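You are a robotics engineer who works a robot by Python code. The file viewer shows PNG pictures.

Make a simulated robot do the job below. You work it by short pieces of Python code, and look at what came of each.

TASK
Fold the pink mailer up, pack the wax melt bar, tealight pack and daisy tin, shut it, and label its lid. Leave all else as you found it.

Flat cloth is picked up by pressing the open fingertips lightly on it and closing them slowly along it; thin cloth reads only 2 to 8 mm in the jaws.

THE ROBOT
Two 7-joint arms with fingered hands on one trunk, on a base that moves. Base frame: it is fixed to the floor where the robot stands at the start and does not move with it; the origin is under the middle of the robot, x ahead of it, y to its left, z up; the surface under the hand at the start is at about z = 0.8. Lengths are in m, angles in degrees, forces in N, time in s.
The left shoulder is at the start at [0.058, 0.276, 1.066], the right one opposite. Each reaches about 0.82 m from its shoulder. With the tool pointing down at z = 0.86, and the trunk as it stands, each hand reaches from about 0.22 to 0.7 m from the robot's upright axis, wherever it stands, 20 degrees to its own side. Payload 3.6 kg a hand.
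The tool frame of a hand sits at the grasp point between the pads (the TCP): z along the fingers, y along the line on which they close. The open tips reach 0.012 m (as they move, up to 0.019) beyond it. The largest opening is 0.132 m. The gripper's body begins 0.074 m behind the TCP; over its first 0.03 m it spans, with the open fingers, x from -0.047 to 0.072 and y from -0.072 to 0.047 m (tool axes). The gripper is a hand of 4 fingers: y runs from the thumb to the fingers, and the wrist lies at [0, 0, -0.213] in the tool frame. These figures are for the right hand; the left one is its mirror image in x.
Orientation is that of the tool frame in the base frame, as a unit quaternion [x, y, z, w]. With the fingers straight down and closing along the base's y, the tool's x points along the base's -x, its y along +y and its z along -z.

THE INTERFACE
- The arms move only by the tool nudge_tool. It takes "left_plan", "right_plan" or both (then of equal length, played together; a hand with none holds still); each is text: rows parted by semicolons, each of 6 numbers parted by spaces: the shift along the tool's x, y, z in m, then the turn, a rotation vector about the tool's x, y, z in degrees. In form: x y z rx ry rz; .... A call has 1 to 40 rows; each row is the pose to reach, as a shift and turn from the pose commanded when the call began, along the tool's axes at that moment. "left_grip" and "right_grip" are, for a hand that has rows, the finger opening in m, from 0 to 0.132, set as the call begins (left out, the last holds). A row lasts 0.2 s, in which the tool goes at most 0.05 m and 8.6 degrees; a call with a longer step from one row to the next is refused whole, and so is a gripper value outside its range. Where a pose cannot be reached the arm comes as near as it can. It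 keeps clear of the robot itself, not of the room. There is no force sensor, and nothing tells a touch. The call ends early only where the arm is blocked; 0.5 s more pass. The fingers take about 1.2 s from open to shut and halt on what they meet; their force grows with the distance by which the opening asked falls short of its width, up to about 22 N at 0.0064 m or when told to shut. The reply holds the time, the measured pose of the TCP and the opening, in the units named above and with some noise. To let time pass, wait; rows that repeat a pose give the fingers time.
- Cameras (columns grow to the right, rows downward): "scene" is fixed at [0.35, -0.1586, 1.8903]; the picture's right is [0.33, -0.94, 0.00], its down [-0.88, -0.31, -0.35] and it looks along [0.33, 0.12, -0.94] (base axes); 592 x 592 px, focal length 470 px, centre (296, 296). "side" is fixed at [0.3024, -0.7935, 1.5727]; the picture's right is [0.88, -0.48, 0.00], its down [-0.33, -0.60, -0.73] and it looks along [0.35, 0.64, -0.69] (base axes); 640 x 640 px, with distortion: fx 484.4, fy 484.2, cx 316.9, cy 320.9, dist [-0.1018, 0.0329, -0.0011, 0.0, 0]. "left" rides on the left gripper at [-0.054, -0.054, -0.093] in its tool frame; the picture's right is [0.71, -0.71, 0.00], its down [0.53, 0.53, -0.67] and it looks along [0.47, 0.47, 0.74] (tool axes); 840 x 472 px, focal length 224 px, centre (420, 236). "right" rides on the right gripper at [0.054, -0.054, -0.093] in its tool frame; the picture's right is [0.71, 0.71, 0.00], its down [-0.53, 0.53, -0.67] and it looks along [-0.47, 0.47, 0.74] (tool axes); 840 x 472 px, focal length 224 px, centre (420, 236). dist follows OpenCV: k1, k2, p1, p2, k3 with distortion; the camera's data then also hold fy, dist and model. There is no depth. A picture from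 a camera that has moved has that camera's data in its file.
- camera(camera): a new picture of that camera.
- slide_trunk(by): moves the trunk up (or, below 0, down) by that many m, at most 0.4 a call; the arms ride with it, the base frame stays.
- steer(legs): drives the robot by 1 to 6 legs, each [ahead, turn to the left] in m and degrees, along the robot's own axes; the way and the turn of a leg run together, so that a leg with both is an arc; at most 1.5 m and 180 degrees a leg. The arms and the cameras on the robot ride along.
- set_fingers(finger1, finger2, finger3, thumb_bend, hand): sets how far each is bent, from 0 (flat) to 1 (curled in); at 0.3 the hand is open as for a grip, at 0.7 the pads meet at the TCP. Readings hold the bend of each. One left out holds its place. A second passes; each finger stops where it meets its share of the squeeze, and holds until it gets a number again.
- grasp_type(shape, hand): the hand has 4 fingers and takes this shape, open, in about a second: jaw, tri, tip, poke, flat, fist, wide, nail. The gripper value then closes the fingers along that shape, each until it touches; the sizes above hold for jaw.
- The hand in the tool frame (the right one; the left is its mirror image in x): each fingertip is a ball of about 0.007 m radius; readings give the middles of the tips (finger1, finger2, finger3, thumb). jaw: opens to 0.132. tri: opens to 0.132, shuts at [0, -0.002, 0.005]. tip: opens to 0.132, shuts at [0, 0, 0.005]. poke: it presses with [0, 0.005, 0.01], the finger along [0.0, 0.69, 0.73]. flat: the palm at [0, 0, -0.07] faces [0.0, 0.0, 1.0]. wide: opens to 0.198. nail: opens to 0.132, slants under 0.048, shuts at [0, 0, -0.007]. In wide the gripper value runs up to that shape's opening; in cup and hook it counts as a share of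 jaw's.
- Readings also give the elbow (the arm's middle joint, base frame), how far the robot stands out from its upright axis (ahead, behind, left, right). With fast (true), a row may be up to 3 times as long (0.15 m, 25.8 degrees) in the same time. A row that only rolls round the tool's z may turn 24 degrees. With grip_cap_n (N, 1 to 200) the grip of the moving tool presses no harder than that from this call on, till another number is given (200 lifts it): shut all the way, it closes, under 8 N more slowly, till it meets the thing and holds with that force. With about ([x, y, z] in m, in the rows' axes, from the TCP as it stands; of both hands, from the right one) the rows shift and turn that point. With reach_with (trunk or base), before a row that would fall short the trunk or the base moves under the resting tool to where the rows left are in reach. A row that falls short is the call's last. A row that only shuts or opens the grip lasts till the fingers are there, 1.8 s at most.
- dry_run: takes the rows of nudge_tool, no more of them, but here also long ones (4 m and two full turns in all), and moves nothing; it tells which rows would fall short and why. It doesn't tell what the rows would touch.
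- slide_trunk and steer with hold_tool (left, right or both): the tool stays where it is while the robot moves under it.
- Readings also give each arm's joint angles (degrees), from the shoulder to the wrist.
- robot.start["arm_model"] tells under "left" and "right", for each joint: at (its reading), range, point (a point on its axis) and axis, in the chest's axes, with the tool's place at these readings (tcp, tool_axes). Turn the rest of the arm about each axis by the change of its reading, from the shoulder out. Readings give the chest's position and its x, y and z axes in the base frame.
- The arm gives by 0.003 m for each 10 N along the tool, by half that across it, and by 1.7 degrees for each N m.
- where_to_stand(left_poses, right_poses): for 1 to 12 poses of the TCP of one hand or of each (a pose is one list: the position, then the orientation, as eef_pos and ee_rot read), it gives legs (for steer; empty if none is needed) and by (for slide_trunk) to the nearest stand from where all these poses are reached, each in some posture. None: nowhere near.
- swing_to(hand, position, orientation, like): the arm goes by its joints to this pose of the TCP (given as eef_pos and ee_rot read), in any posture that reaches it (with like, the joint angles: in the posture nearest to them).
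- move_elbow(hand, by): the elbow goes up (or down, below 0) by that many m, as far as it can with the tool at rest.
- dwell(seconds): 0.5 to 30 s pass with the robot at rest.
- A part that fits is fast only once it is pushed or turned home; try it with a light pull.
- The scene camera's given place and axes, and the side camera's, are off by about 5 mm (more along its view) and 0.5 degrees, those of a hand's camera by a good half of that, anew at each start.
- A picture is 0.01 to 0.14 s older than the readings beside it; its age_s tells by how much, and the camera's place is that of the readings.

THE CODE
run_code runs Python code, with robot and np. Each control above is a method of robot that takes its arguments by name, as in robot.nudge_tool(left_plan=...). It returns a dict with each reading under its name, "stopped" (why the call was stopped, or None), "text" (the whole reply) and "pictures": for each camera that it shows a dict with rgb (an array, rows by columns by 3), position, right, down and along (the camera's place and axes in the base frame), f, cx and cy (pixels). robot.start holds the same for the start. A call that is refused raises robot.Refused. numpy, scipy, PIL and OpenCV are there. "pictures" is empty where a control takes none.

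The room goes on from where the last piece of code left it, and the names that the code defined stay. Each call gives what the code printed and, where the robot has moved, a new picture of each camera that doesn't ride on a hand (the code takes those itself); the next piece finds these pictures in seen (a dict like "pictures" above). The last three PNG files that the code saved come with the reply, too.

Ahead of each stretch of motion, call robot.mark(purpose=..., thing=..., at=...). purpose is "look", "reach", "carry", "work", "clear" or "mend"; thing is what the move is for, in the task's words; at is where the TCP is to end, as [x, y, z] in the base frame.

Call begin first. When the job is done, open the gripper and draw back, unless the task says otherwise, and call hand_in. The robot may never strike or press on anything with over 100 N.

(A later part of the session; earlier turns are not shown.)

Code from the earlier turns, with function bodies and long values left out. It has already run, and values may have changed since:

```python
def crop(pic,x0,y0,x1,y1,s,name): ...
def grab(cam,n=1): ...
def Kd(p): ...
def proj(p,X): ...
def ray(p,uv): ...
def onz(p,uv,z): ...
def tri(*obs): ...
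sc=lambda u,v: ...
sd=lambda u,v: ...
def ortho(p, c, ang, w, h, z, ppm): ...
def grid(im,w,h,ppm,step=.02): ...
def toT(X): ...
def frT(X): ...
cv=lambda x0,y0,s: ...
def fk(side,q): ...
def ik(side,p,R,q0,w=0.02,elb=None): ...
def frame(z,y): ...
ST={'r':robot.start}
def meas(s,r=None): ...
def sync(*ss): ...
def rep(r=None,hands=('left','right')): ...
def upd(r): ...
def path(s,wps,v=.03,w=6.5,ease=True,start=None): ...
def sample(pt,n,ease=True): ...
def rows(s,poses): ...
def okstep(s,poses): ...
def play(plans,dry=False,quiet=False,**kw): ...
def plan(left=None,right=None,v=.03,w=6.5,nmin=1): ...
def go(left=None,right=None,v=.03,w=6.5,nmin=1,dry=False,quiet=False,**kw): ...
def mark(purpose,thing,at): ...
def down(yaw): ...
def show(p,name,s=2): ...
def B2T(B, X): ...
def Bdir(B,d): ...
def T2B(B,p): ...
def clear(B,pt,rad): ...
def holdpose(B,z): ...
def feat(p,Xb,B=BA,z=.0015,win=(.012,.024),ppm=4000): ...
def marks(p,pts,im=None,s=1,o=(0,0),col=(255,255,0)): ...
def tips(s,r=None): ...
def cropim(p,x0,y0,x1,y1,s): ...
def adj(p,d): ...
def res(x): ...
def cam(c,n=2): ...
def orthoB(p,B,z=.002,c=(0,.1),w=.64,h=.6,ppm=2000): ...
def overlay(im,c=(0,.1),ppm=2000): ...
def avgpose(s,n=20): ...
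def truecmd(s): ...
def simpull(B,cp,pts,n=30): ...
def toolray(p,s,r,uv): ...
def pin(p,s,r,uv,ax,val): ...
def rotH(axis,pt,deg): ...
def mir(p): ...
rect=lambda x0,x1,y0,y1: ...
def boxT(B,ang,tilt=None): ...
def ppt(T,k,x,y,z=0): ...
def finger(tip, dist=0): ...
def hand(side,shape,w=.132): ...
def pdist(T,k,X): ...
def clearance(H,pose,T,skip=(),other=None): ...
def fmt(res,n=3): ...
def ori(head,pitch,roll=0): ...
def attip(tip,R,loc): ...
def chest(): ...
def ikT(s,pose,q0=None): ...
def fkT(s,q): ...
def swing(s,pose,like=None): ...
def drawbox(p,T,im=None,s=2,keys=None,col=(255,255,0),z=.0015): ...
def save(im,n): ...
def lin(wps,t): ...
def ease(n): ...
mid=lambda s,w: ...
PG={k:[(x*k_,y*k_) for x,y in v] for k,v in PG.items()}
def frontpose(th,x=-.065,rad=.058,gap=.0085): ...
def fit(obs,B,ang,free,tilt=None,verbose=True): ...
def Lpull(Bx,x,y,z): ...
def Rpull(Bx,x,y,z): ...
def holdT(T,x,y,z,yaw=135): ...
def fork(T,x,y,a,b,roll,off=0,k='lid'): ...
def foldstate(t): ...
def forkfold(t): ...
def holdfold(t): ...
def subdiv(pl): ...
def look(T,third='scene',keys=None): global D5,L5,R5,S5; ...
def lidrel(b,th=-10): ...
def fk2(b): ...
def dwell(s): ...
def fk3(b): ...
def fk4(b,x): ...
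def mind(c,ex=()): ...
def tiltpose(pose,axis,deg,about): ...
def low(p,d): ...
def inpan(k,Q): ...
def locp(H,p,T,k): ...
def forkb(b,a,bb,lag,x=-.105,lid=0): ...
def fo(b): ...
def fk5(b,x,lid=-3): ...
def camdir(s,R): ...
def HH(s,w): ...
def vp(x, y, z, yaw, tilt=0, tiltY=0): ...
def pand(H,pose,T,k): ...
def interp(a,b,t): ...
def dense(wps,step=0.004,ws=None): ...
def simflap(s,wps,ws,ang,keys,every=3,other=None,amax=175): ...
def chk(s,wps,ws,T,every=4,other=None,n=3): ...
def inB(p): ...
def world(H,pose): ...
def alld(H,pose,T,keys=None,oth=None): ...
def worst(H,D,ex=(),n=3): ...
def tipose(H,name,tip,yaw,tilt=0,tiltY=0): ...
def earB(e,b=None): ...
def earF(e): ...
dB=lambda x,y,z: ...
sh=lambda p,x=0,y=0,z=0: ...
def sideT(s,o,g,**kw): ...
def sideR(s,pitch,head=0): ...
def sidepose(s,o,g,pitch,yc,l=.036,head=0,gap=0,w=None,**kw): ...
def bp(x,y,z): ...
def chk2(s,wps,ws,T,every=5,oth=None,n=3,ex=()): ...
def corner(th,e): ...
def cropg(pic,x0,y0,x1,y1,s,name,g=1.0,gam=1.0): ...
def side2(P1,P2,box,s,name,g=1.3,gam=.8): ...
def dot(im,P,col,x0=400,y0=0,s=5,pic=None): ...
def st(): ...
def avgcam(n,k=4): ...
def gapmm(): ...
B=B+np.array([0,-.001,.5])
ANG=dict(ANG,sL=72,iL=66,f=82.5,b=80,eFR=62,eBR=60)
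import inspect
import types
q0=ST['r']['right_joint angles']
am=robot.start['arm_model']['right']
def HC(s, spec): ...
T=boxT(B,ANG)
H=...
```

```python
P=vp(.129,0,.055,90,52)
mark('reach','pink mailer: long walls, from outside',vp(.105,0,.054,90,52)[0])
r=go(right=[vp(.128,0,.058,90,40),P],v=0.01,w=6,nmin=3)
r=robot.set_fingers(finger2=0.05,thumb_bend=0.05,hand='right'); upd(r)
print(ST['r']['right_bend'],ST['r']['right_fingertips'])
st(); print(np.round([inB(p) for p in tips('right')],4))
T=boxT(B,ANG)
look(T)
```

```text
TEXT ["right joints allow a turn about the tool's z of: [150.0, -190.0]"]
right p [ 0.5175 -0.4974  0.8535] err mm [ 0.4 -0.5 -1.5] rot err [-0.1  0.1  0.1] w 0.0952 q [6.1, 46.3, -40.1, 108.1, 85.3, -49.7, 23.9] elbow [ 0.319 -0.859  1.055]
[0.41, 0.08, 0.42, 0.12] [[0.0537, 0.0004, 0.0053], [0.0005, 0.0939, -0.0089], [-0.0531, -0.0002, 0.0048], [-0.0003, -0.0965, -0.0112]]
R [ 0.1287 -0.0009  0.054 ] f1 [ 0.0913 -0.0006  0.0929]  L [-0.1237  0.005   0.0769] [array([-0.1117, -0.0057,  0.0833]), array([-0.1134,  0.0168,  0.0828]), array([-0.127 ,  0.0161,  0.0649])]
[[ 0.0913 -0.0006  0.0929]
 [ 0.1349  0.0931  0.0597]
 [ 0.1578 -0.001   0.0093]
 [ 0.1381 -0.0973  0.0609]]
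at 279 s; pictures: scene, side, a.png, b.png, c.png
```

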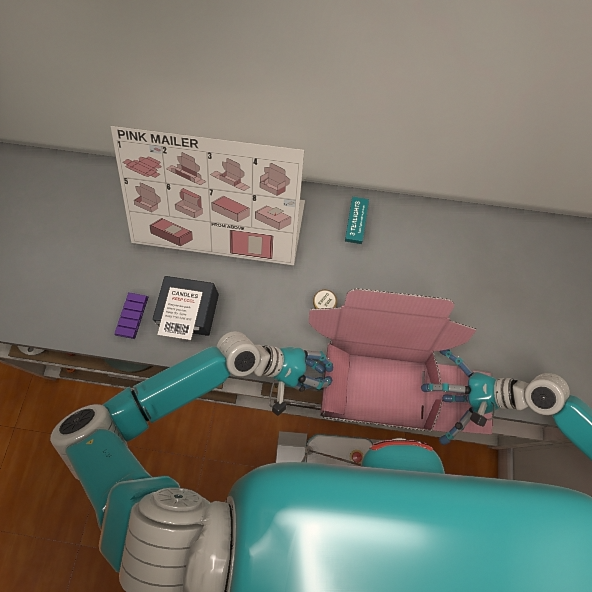

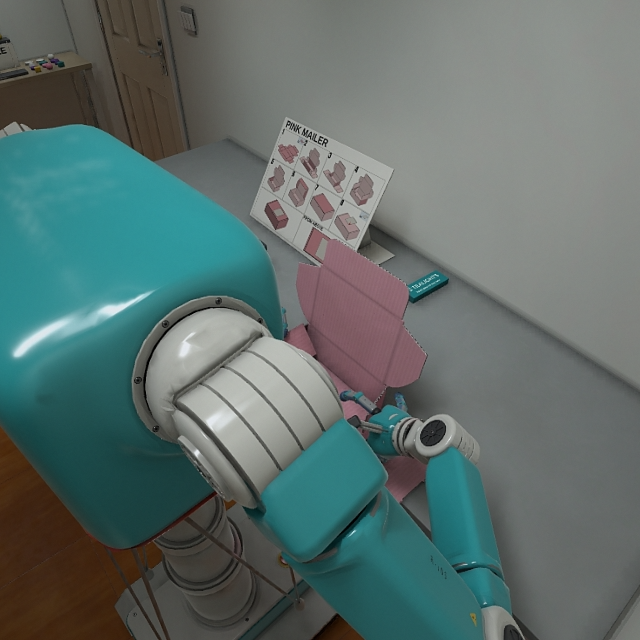

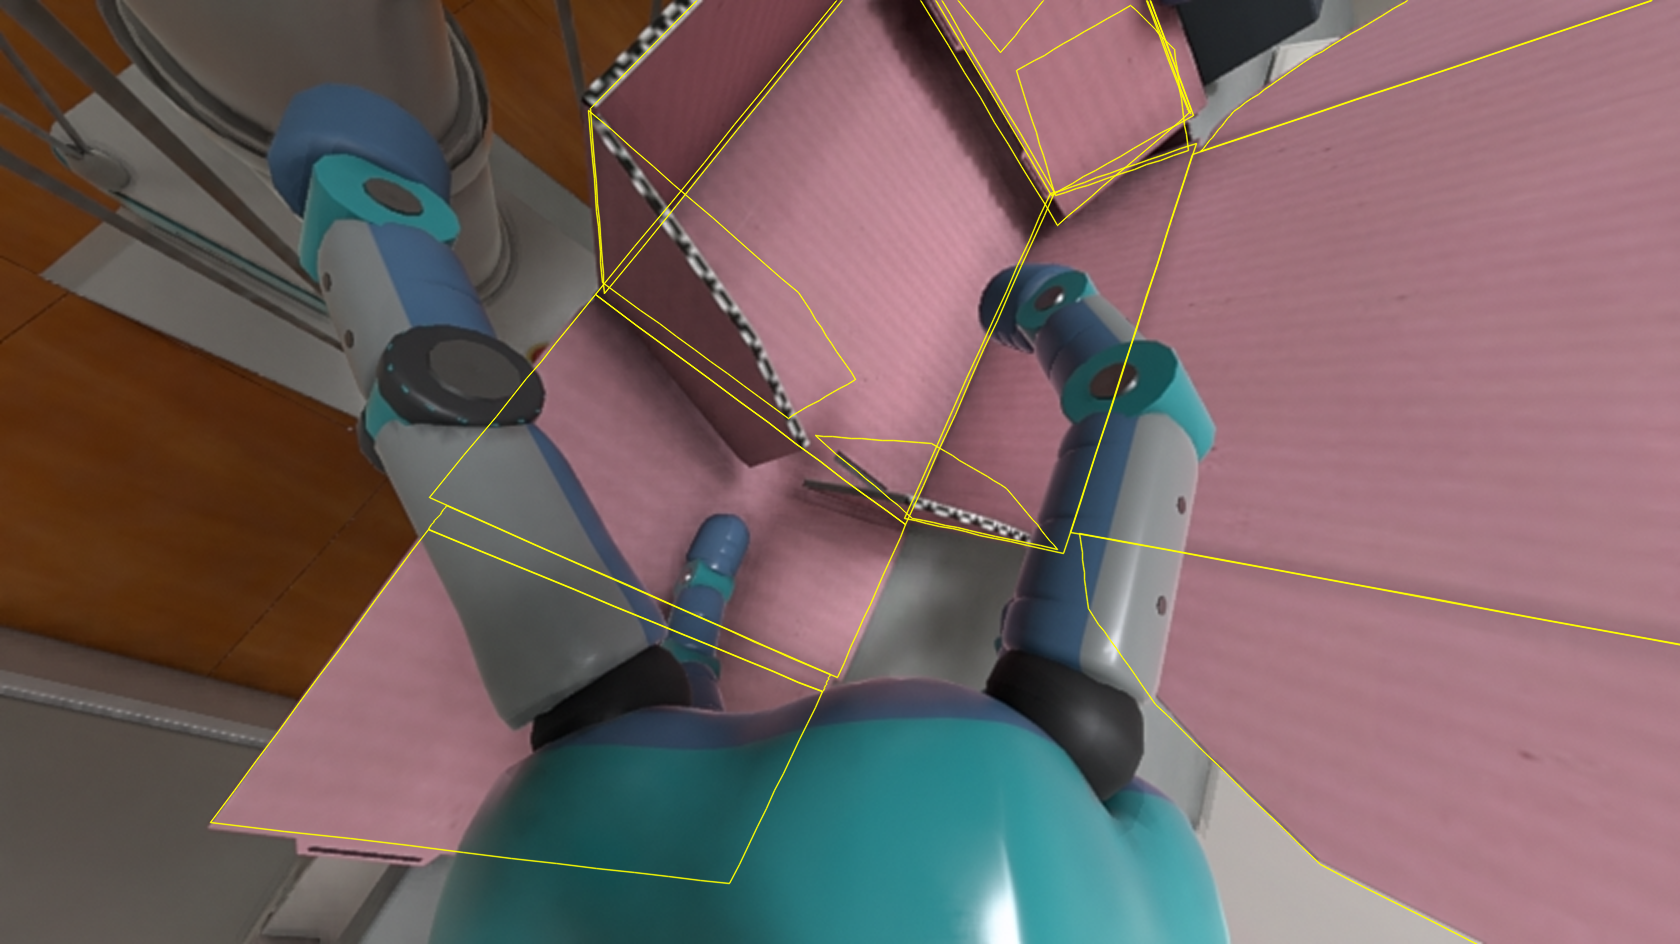

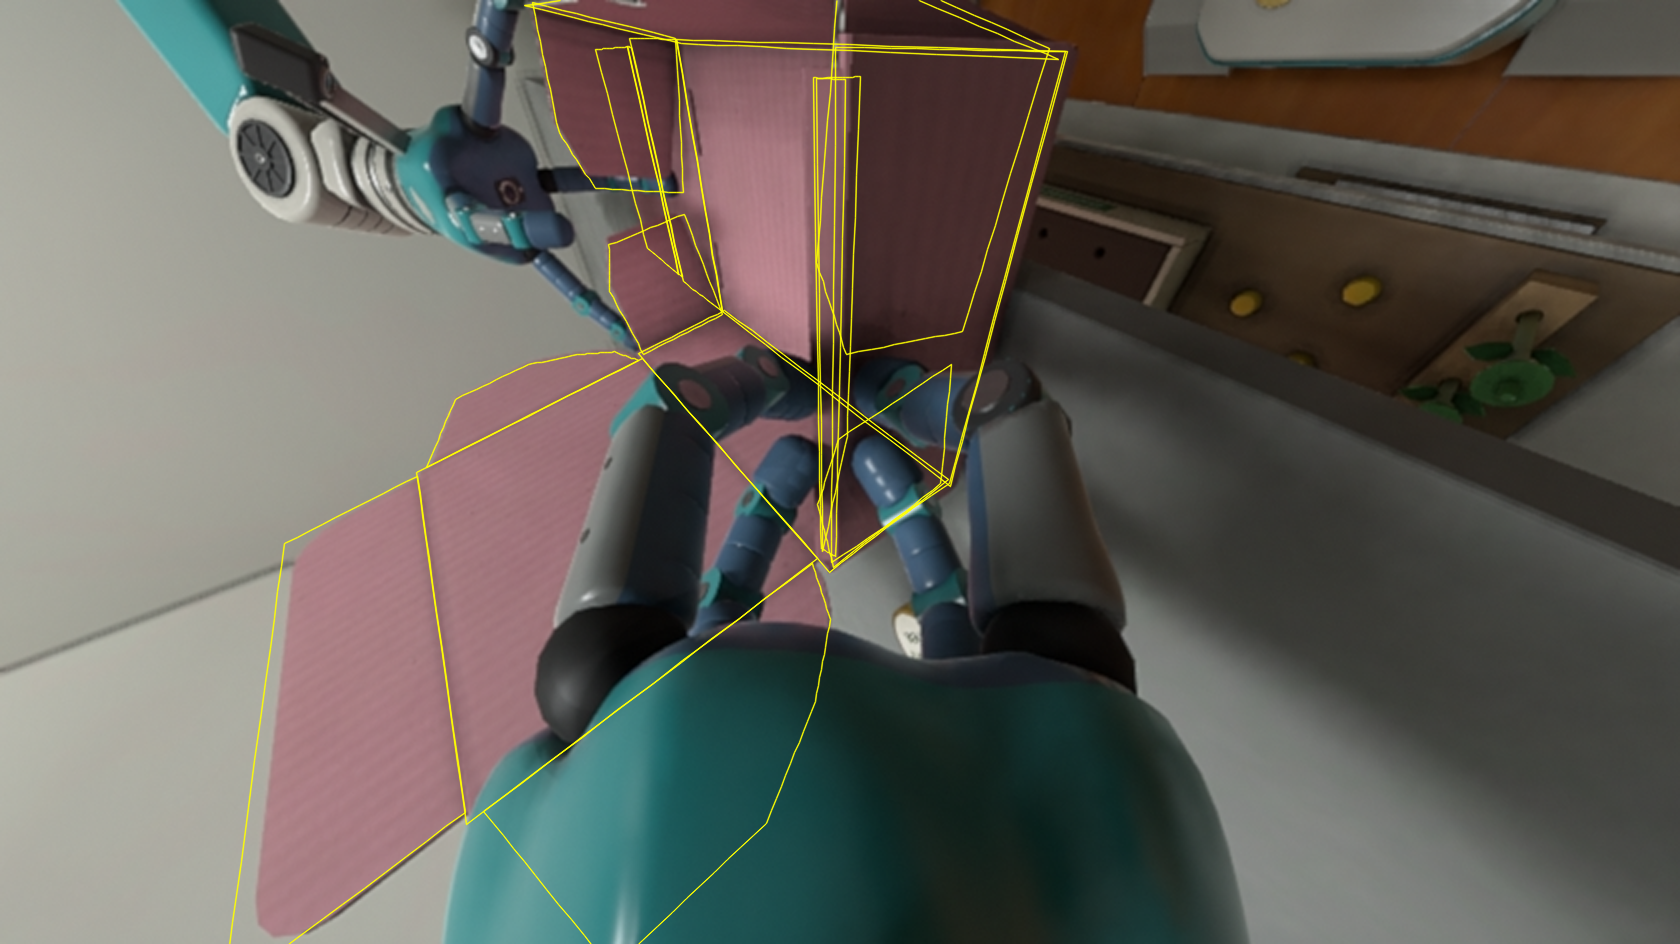

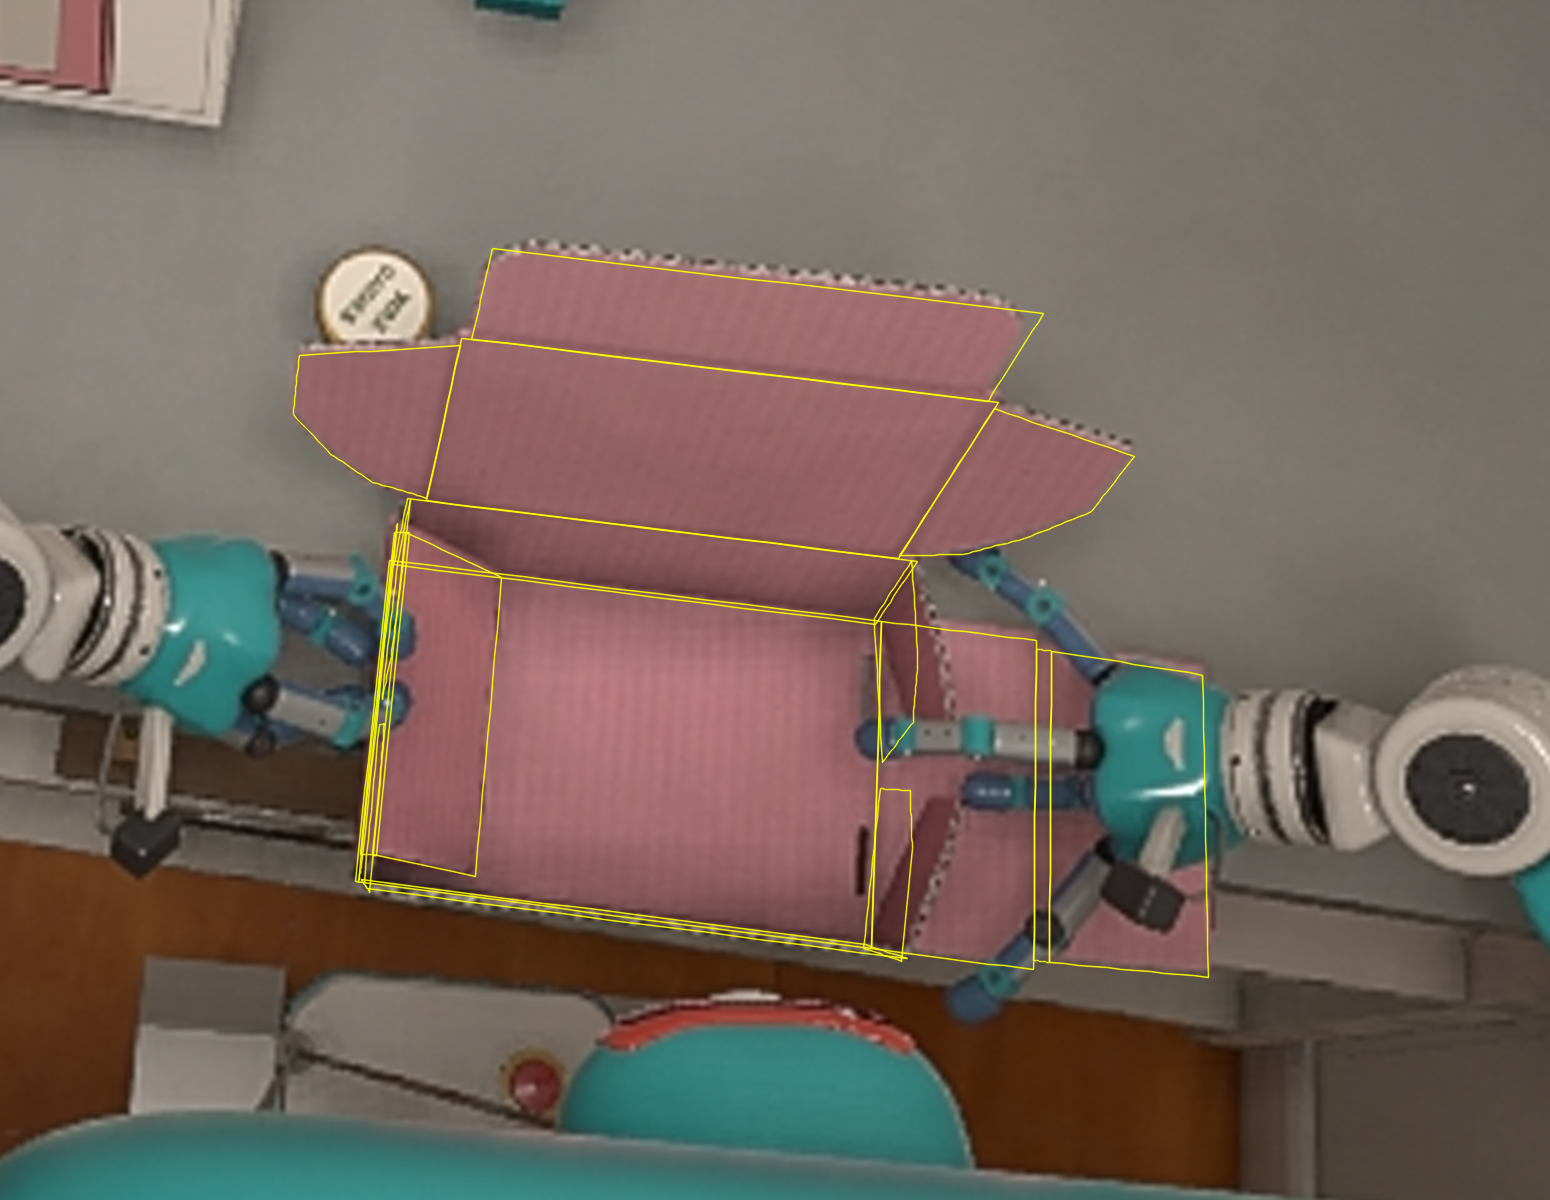

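```python
r=go(right=[vp(.112,0.001,.057,90,52)],v=0.01,w=6,nmin=2)
print(ST['r']['right_bend'],ST['r']['right_fingertips'])
st(); print(np.round([inB(p) for p in tips('right')],4))
ANG.update(eFR=72,eBR=72)
T=boxT(B,ANG)
look(T)
```

```text
TEXT ["right joints allow a turn about the tool's z of: [150.0, -200.0]"]
right p [ 0.518  -0.4804  0.8567] err mm [ 0.3 -0.5 -0.3] rot err [-0.   0.   0.2] w 0.0971 q [7.4, 44.4, -41.5, 108.6, 82.1, -49.6, 27.4] elbow [ 0.321 -0.851  1.048]
[0.41, 0.04, 0.42, 0.08] [[0.0537, 0.0004, 0.0053], [0.0003, 0.097, -0.0098], [-0.0546, 0.0001, 0.0048], [-0.0003, -0.0965, -0.0112]]
R [0.1125 0.0013 0.0567] f1 [0.0752 0.0017 0.0957]  L [-0.1237  0.005   0.0769] [array([-0.1131, -0.0053,  0.0825]), array([-0.1134,  0.0168,  0.0828]), array([-0.127 ,  0.0161,  0.0649])]
[[ 0.0752  0.0017  0.0957]
 [ 0.1197  0.0984  0.0629]
 [ 0.1423  0.0015  0.0107]
 [ 0.1218 -0.0951  0.0634]]
at 280 s; pictures: scene, side, a.png, b.png, c.png
```

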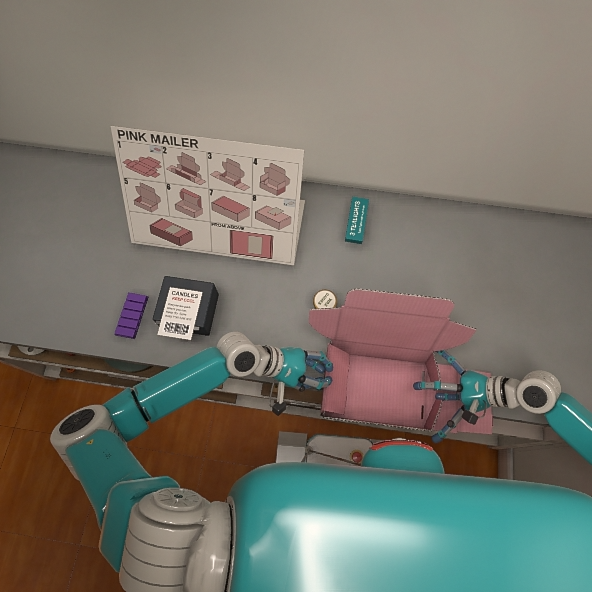

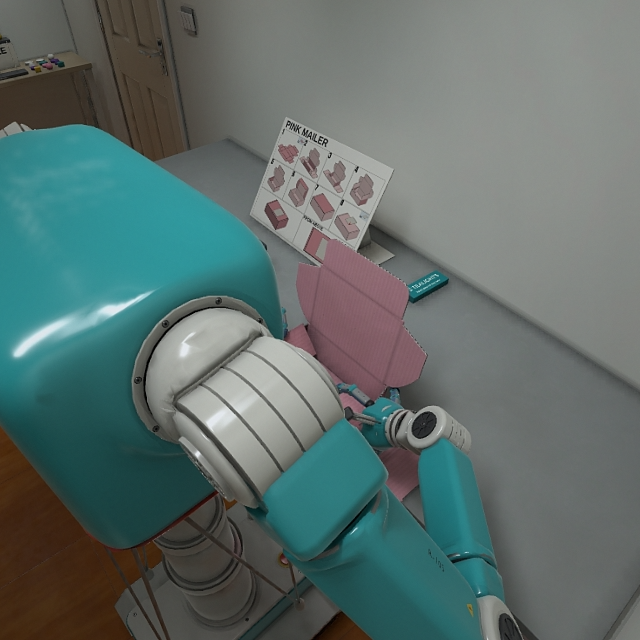

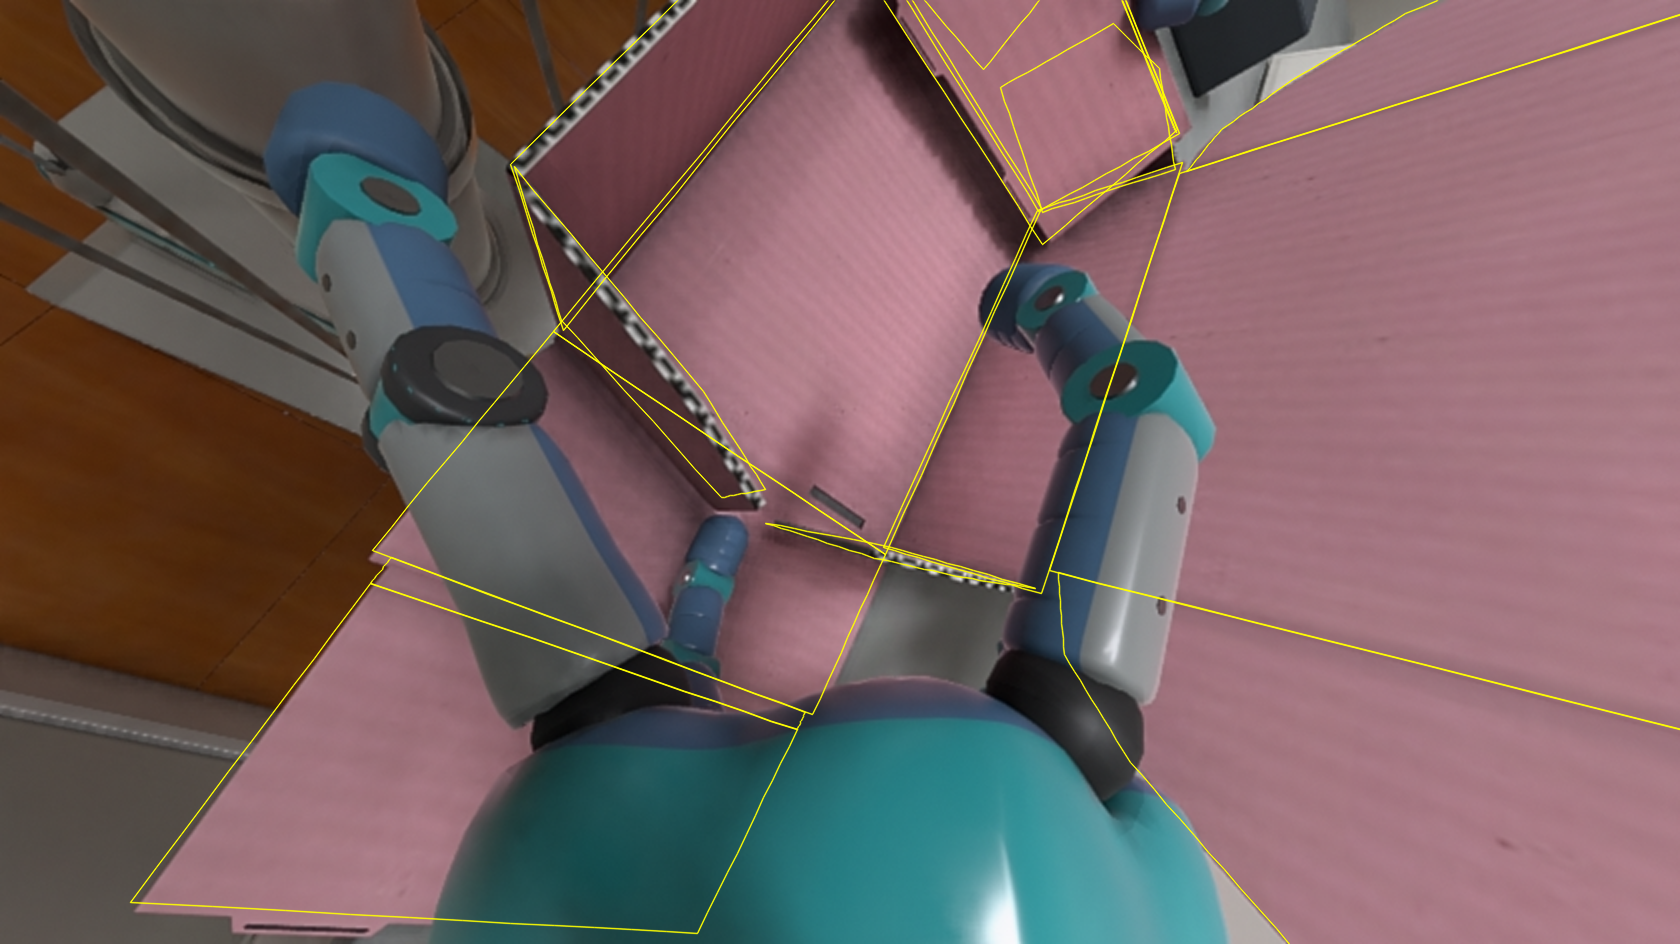

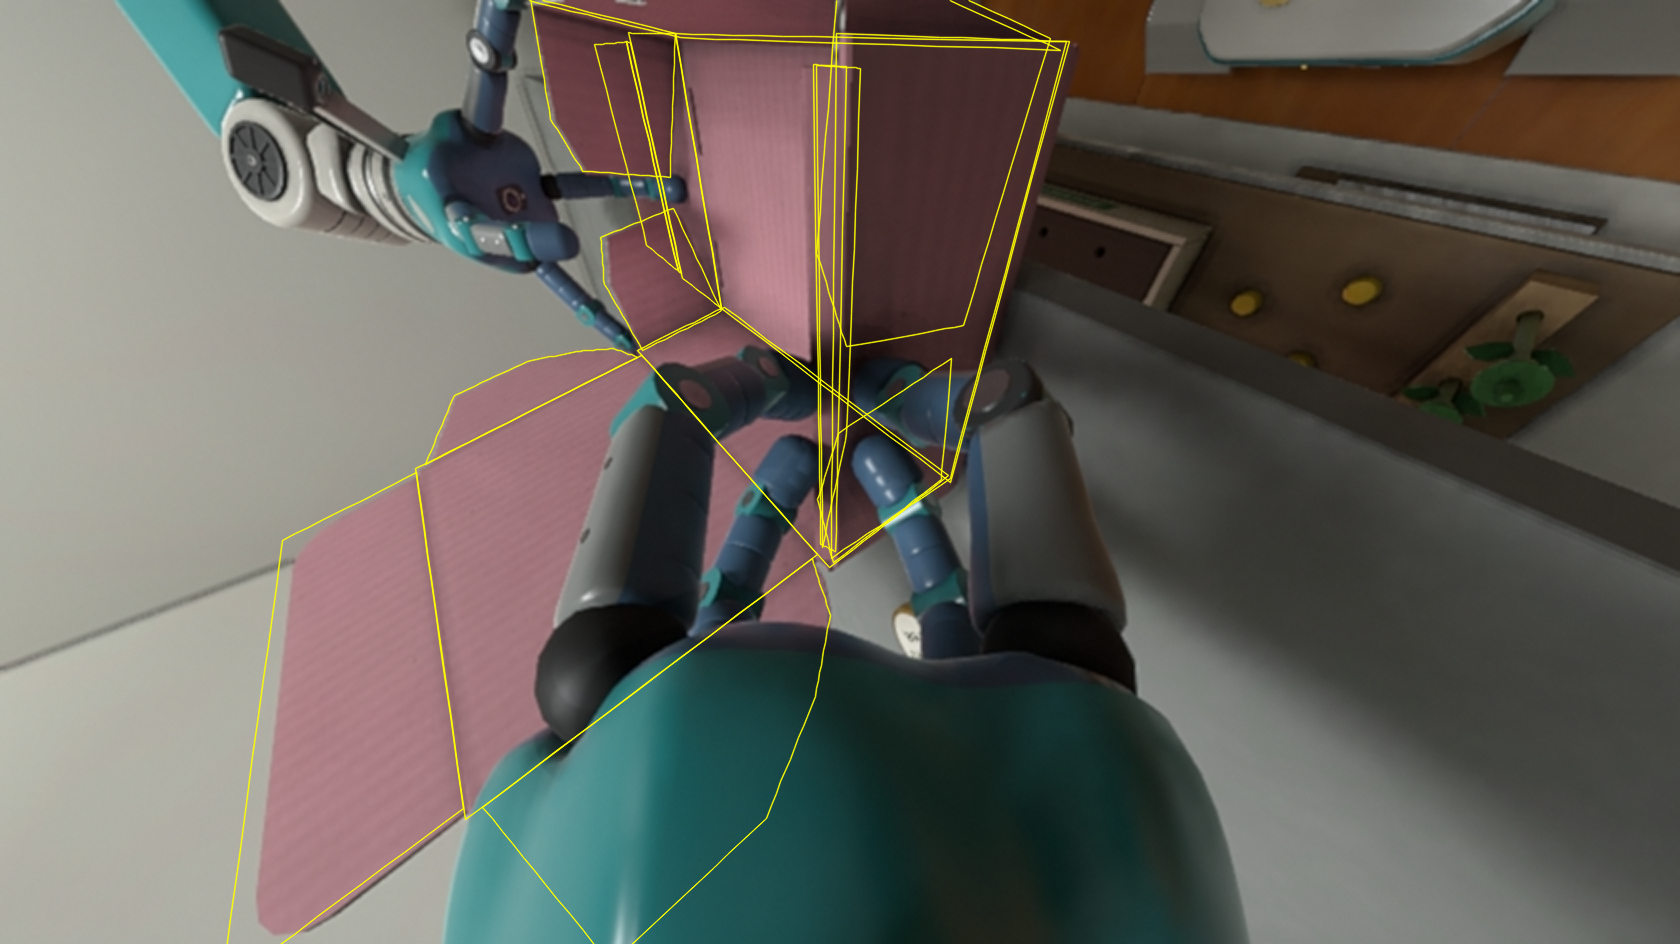

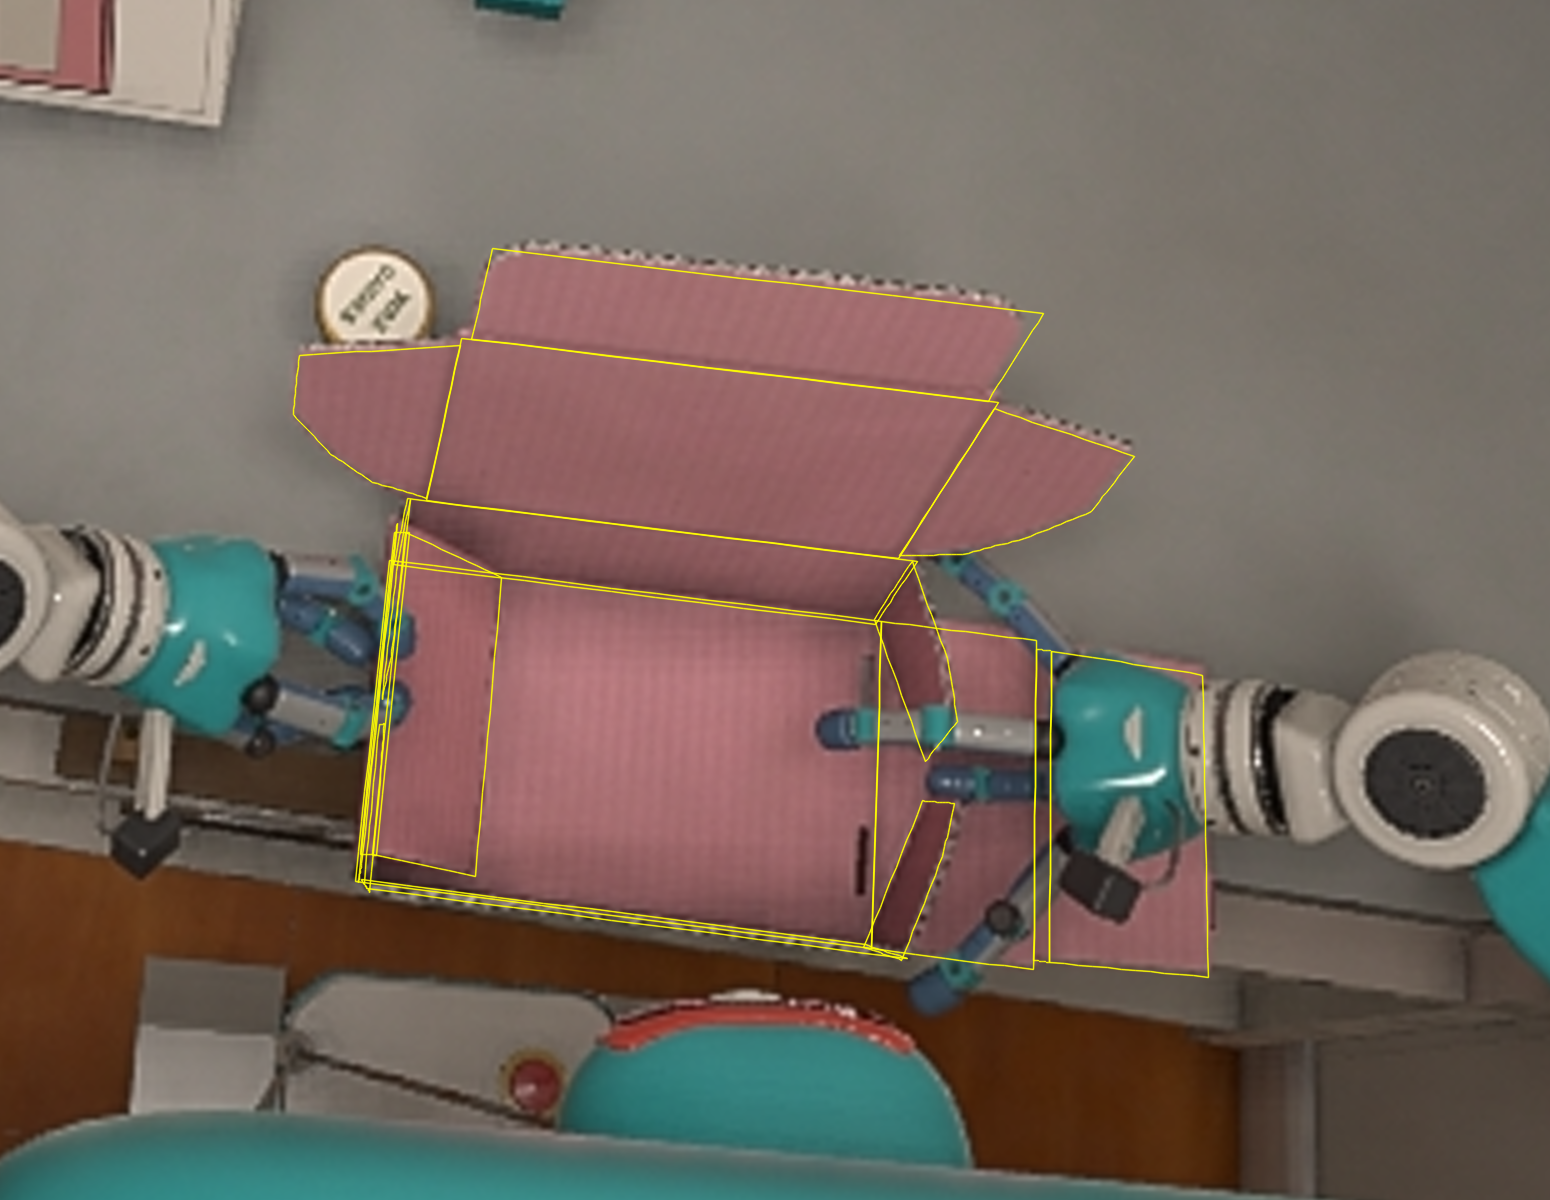

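```python
mark('work','pink mailer: squeeze long walls upright',vp(.107,0.0,.056,90,52)[0])
r=go(right=[vp(.107,0.0,.0562,90,52)],v=0.01,w=6,nmin=1)
r=robot.set_fingers(finger2=0.25,thumb_bend=0.25,hand='right'); upd(r)
print(ST['r']['right_bend'],ST['r']['right_fingertips'])
st(); print(np.round([inB(p) for p in tips('right')],4))
T=boxT(B,dict(ANG,f=90,b=90))
look(T)
```

```text
TEXT ["right joints allow a turn about the tool's z of: [150.0, -200.0]"]
right p [ 0.5162 -0.4747  0.8571] err mm [-0.3  0.3  0.9] rot err [-0.1 -0.   0.1] w 0.0971 q [7.6, 43.7, -41.9, 108.4, 81.2, -49.4, 28.0] elbow [ 0.327 -0.845  1.049]
[0.41, 0.2, 0.41, 0.32] [[0.0537, 0.0004, 0.0053], [0.0004, 0.0826, 0.0001], [-0.0546, 0.0001, 0.0048], [0.0003, -0.0764, 0.0024]]
R [0.109  0.0019 0.0556] f1 [0.0717 0.0022 0.0946]  L [-0.1235  0.0052  0.0771] [array([-0.1129, -0.005 ,  0.0827]), array([-0.1133,  0.0171,  0.083 ]), array([-0.1269,  0.0163,  0.0651])]
[[ 0.0717  0.0022  0.0946]
 [ 0.1087  0.0845  0.056 ]
 [ 0.139   0.0021  0.0097]
 [ 0.1069 -0.0745  0.0542]]
at 282 s; pictures: scene, side, a.png, b.png, c.png
```

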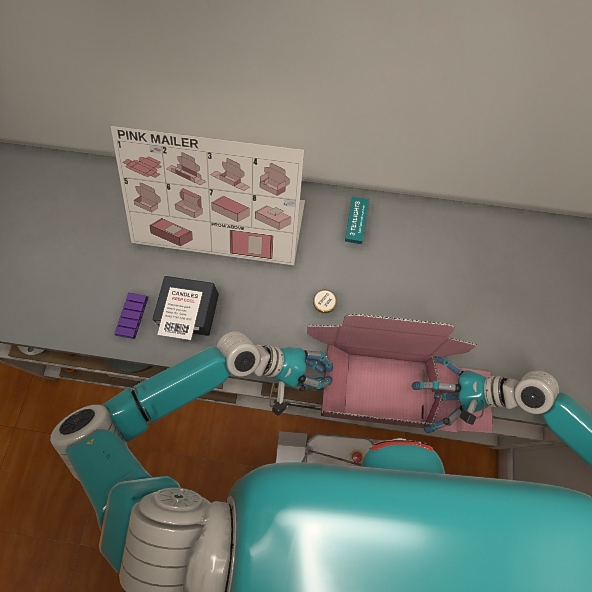

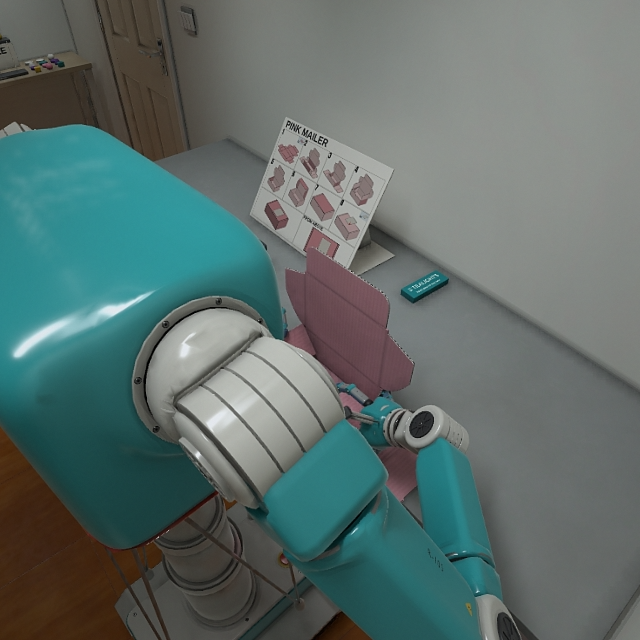

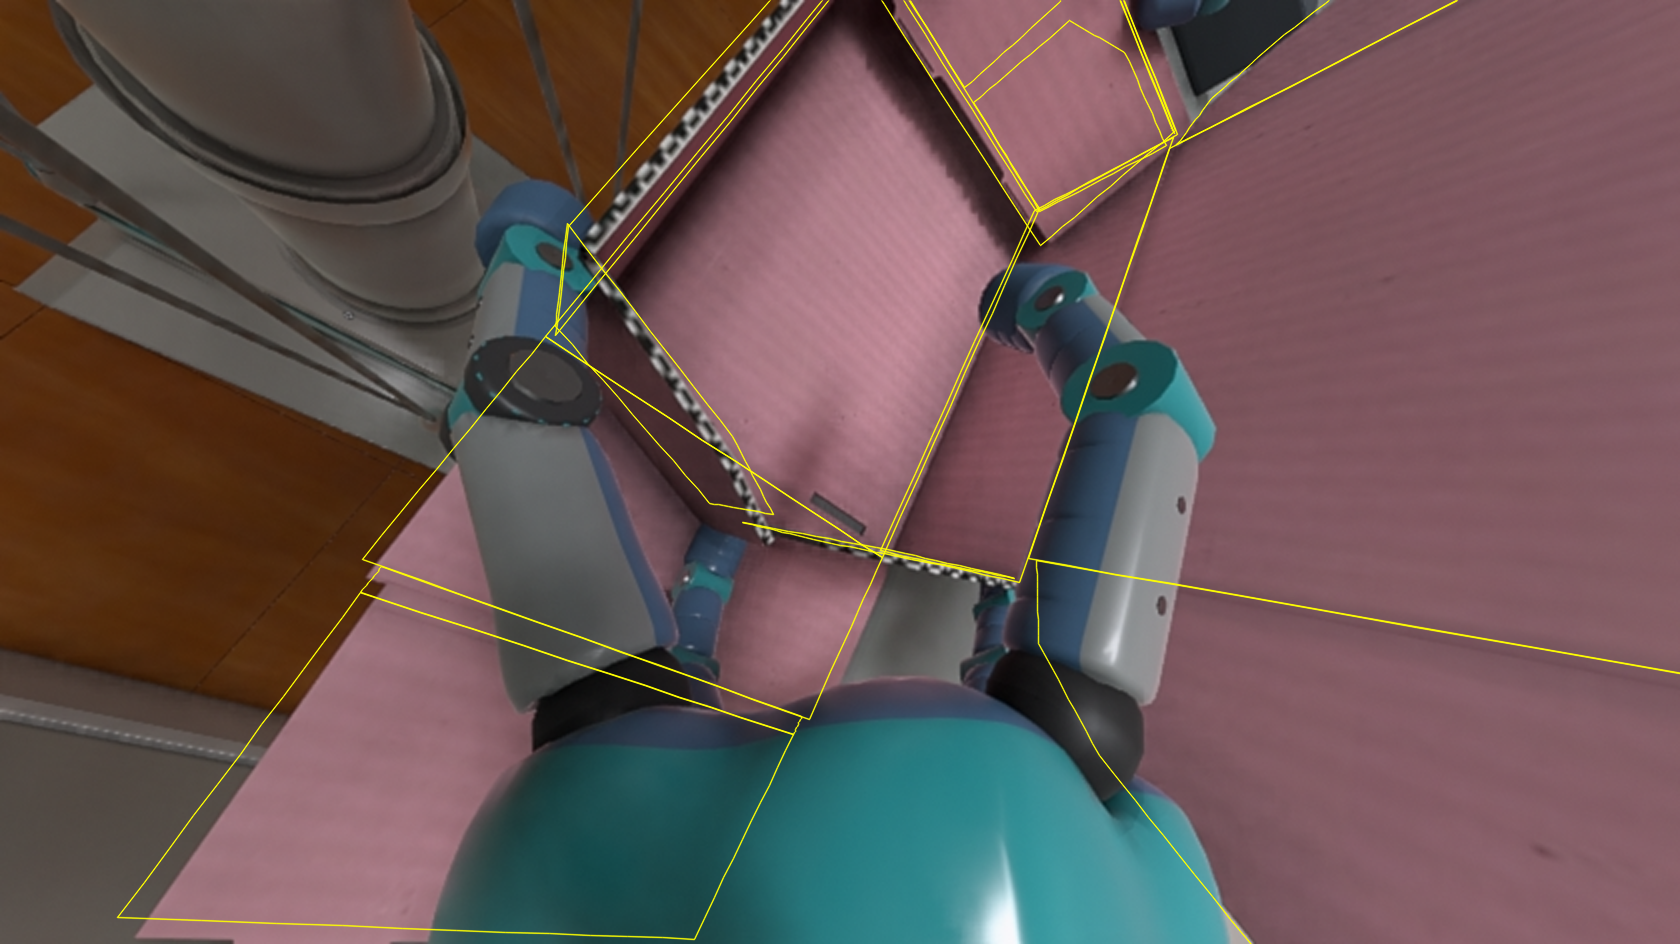

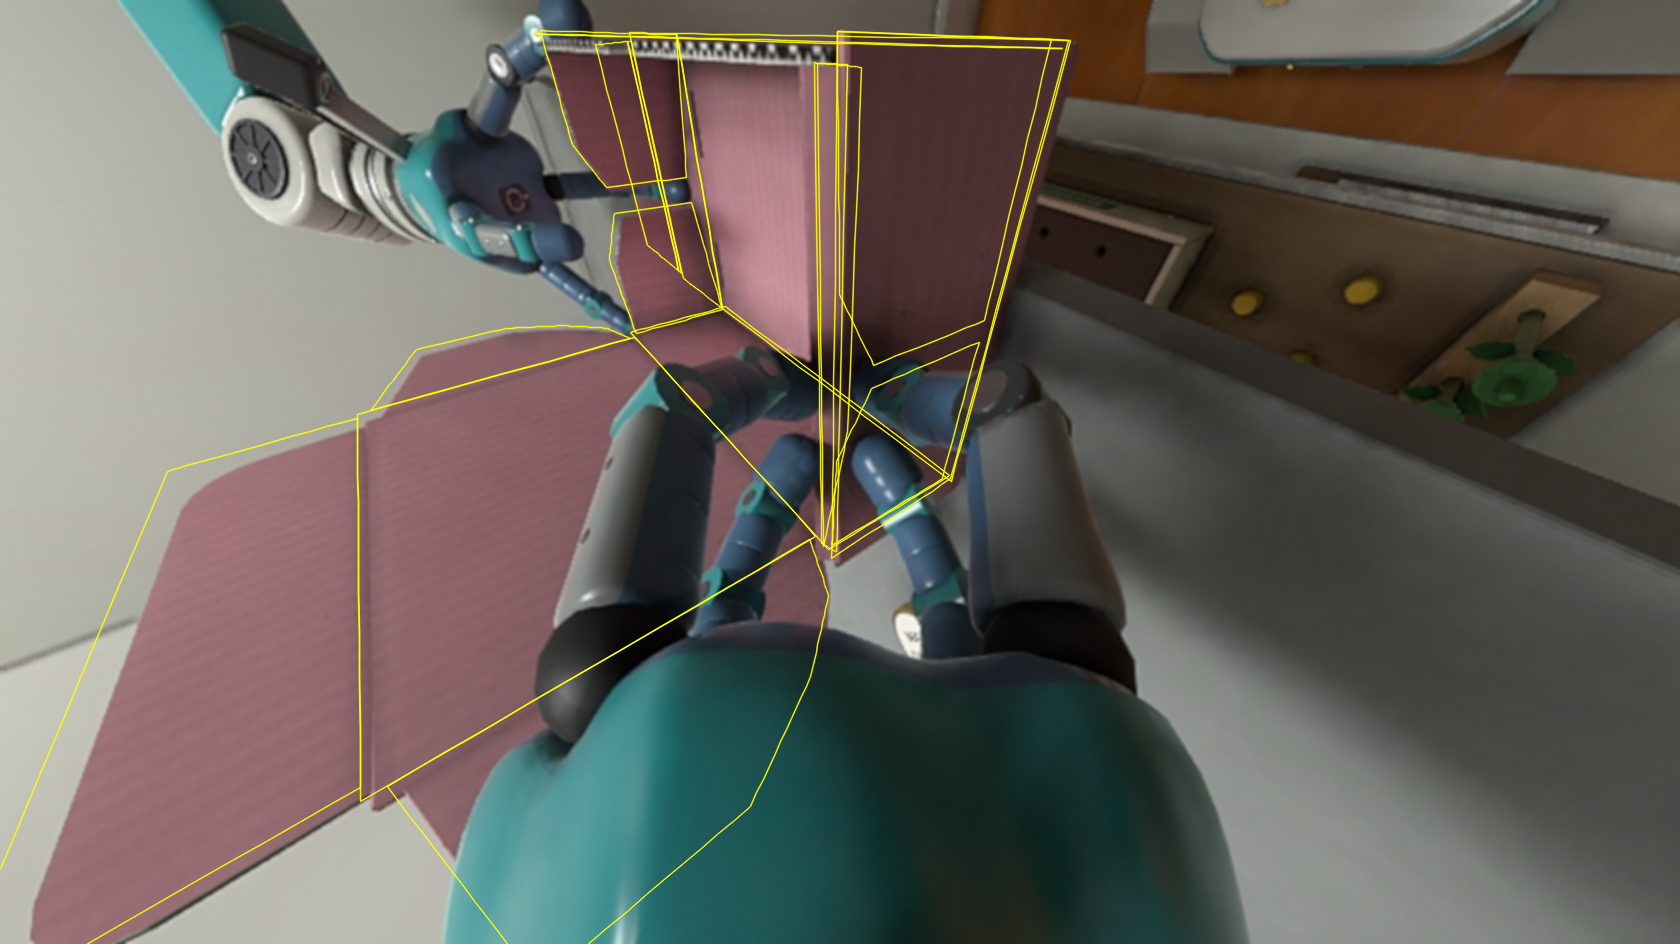

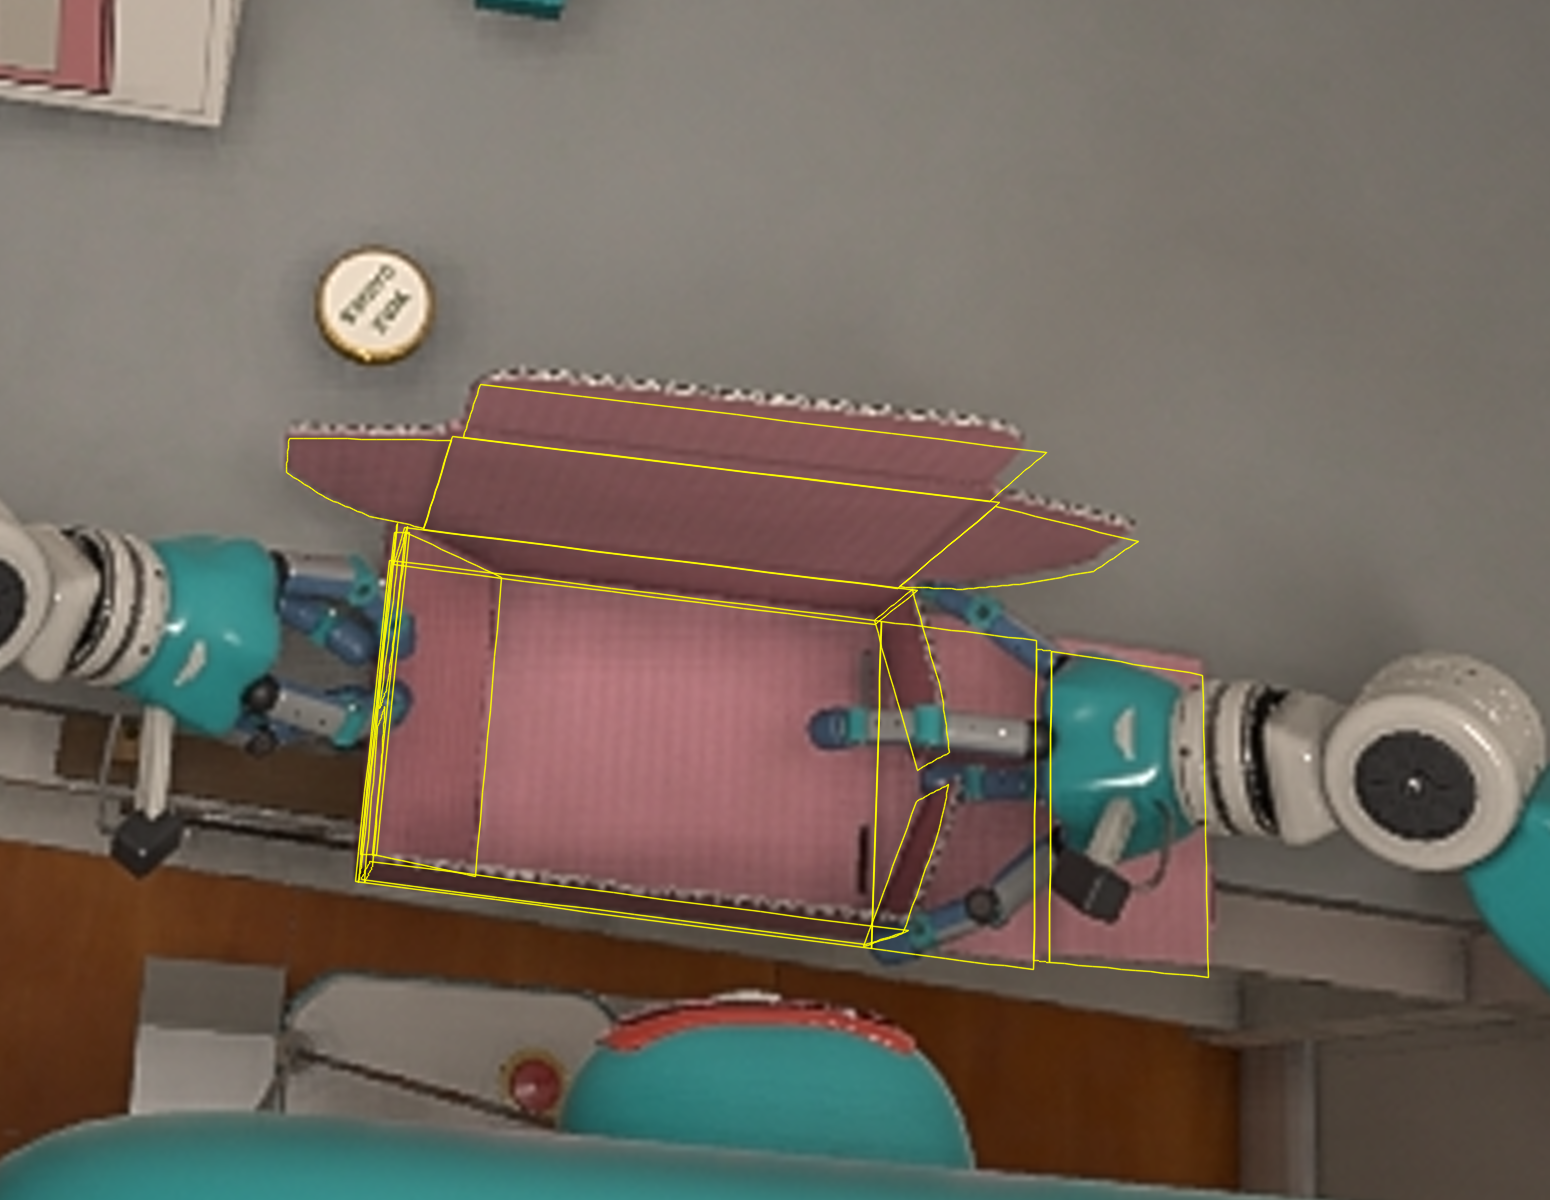

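```python
ANG.update(f=88,b=87,eFR=70,eBR=70)
T=boxT(B,ANG)
w2=[vp(.146,0,.086,90,47),vp(.112,0,.118,90,42),vp(.05,.002,.116,90,40),vp(-.01,.004,.093,90,43),vp(-.040,.005,.066,90,45)]
print(chk2('right',[vp(.14,0,.06,90,50)]+w2,[0.11,0.06,0.018,0.018,0.018,0.018],T))
```

```text
0.17 [0.141 0.    0.064] [(7, 'f3tip', 'oR'), (8, 'f2tip', 'eBR'), (9, 'thtip', 'eFR')]
1.00 [ 0.146 -0.     0.086] [(10, 'f2tip', 'eBR'), (11, 'thtip', 'eFR'), (22, 'f2p', 'wR')]
1.50 [0.129 0.    0.102] [(17, 'f3tip', 'eBR'), (17, 'f3tip', 'eFR'), (24, 'f2p', 'wR')]
2.00 [0.112 0.    0.118] [(34, 'palm', 'wR'), (38, 'f3tip', 'eBR'), (38, 'f3tip', 'eFR')]
2.38 [0.088 0.001 0.117] [(33, 'palm', 'wR'), (34, 'f2p', 'lid'), (47, 'f3m', 'eBR')]
2.77 [0.064 0.002 0.116] [(32, 'palm', 'wR'), (33, 'f2p', 'lid'), (44, 'palm', 'tuck')]
3.00 [0.05  0.002 0.116] [(31, 'palm', 'wR'), (32, 'palm', 'lid'), (40, 'palm', 'tuck')]
3.15 [0.041 0.002 0.112] [(31, 'palm', 'lid'), (31, 'palm', 'wR'), (40, 'palm', 'tuck')]
3.54 [0.018 0.003 0.104] [(29, 'palm', 'lid'), (33, 'palm', 'wR'), (42, 'wrist', 'tuck')]
3.92 [-0.005  0.004  0.095] [(28, 'palm', 'lid'), (30, 'wrist', 'tuck'), (33, 'wrist', 'wR')]
4.00 [-0.01   0.004  0.093] [(28, 'palm', 'lid'), (28, 'wrist', 'tuck'), (31, 'wrist', 'wR')]
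4.44 [-0.023  0.004  0.081] [(24, 'wrist', 'lid'), (24, 'wrist', 'tuck'), (24, 'wrist', 'wR')]
5.00 [-0.04   0.005  0.066] [(19, 'wrist', 'lid'), (19, 'wrist', 'tuck'), (19, 'wrist', 'wR')]
None
at 282 s; pictures: none, as the robot has not moved
```

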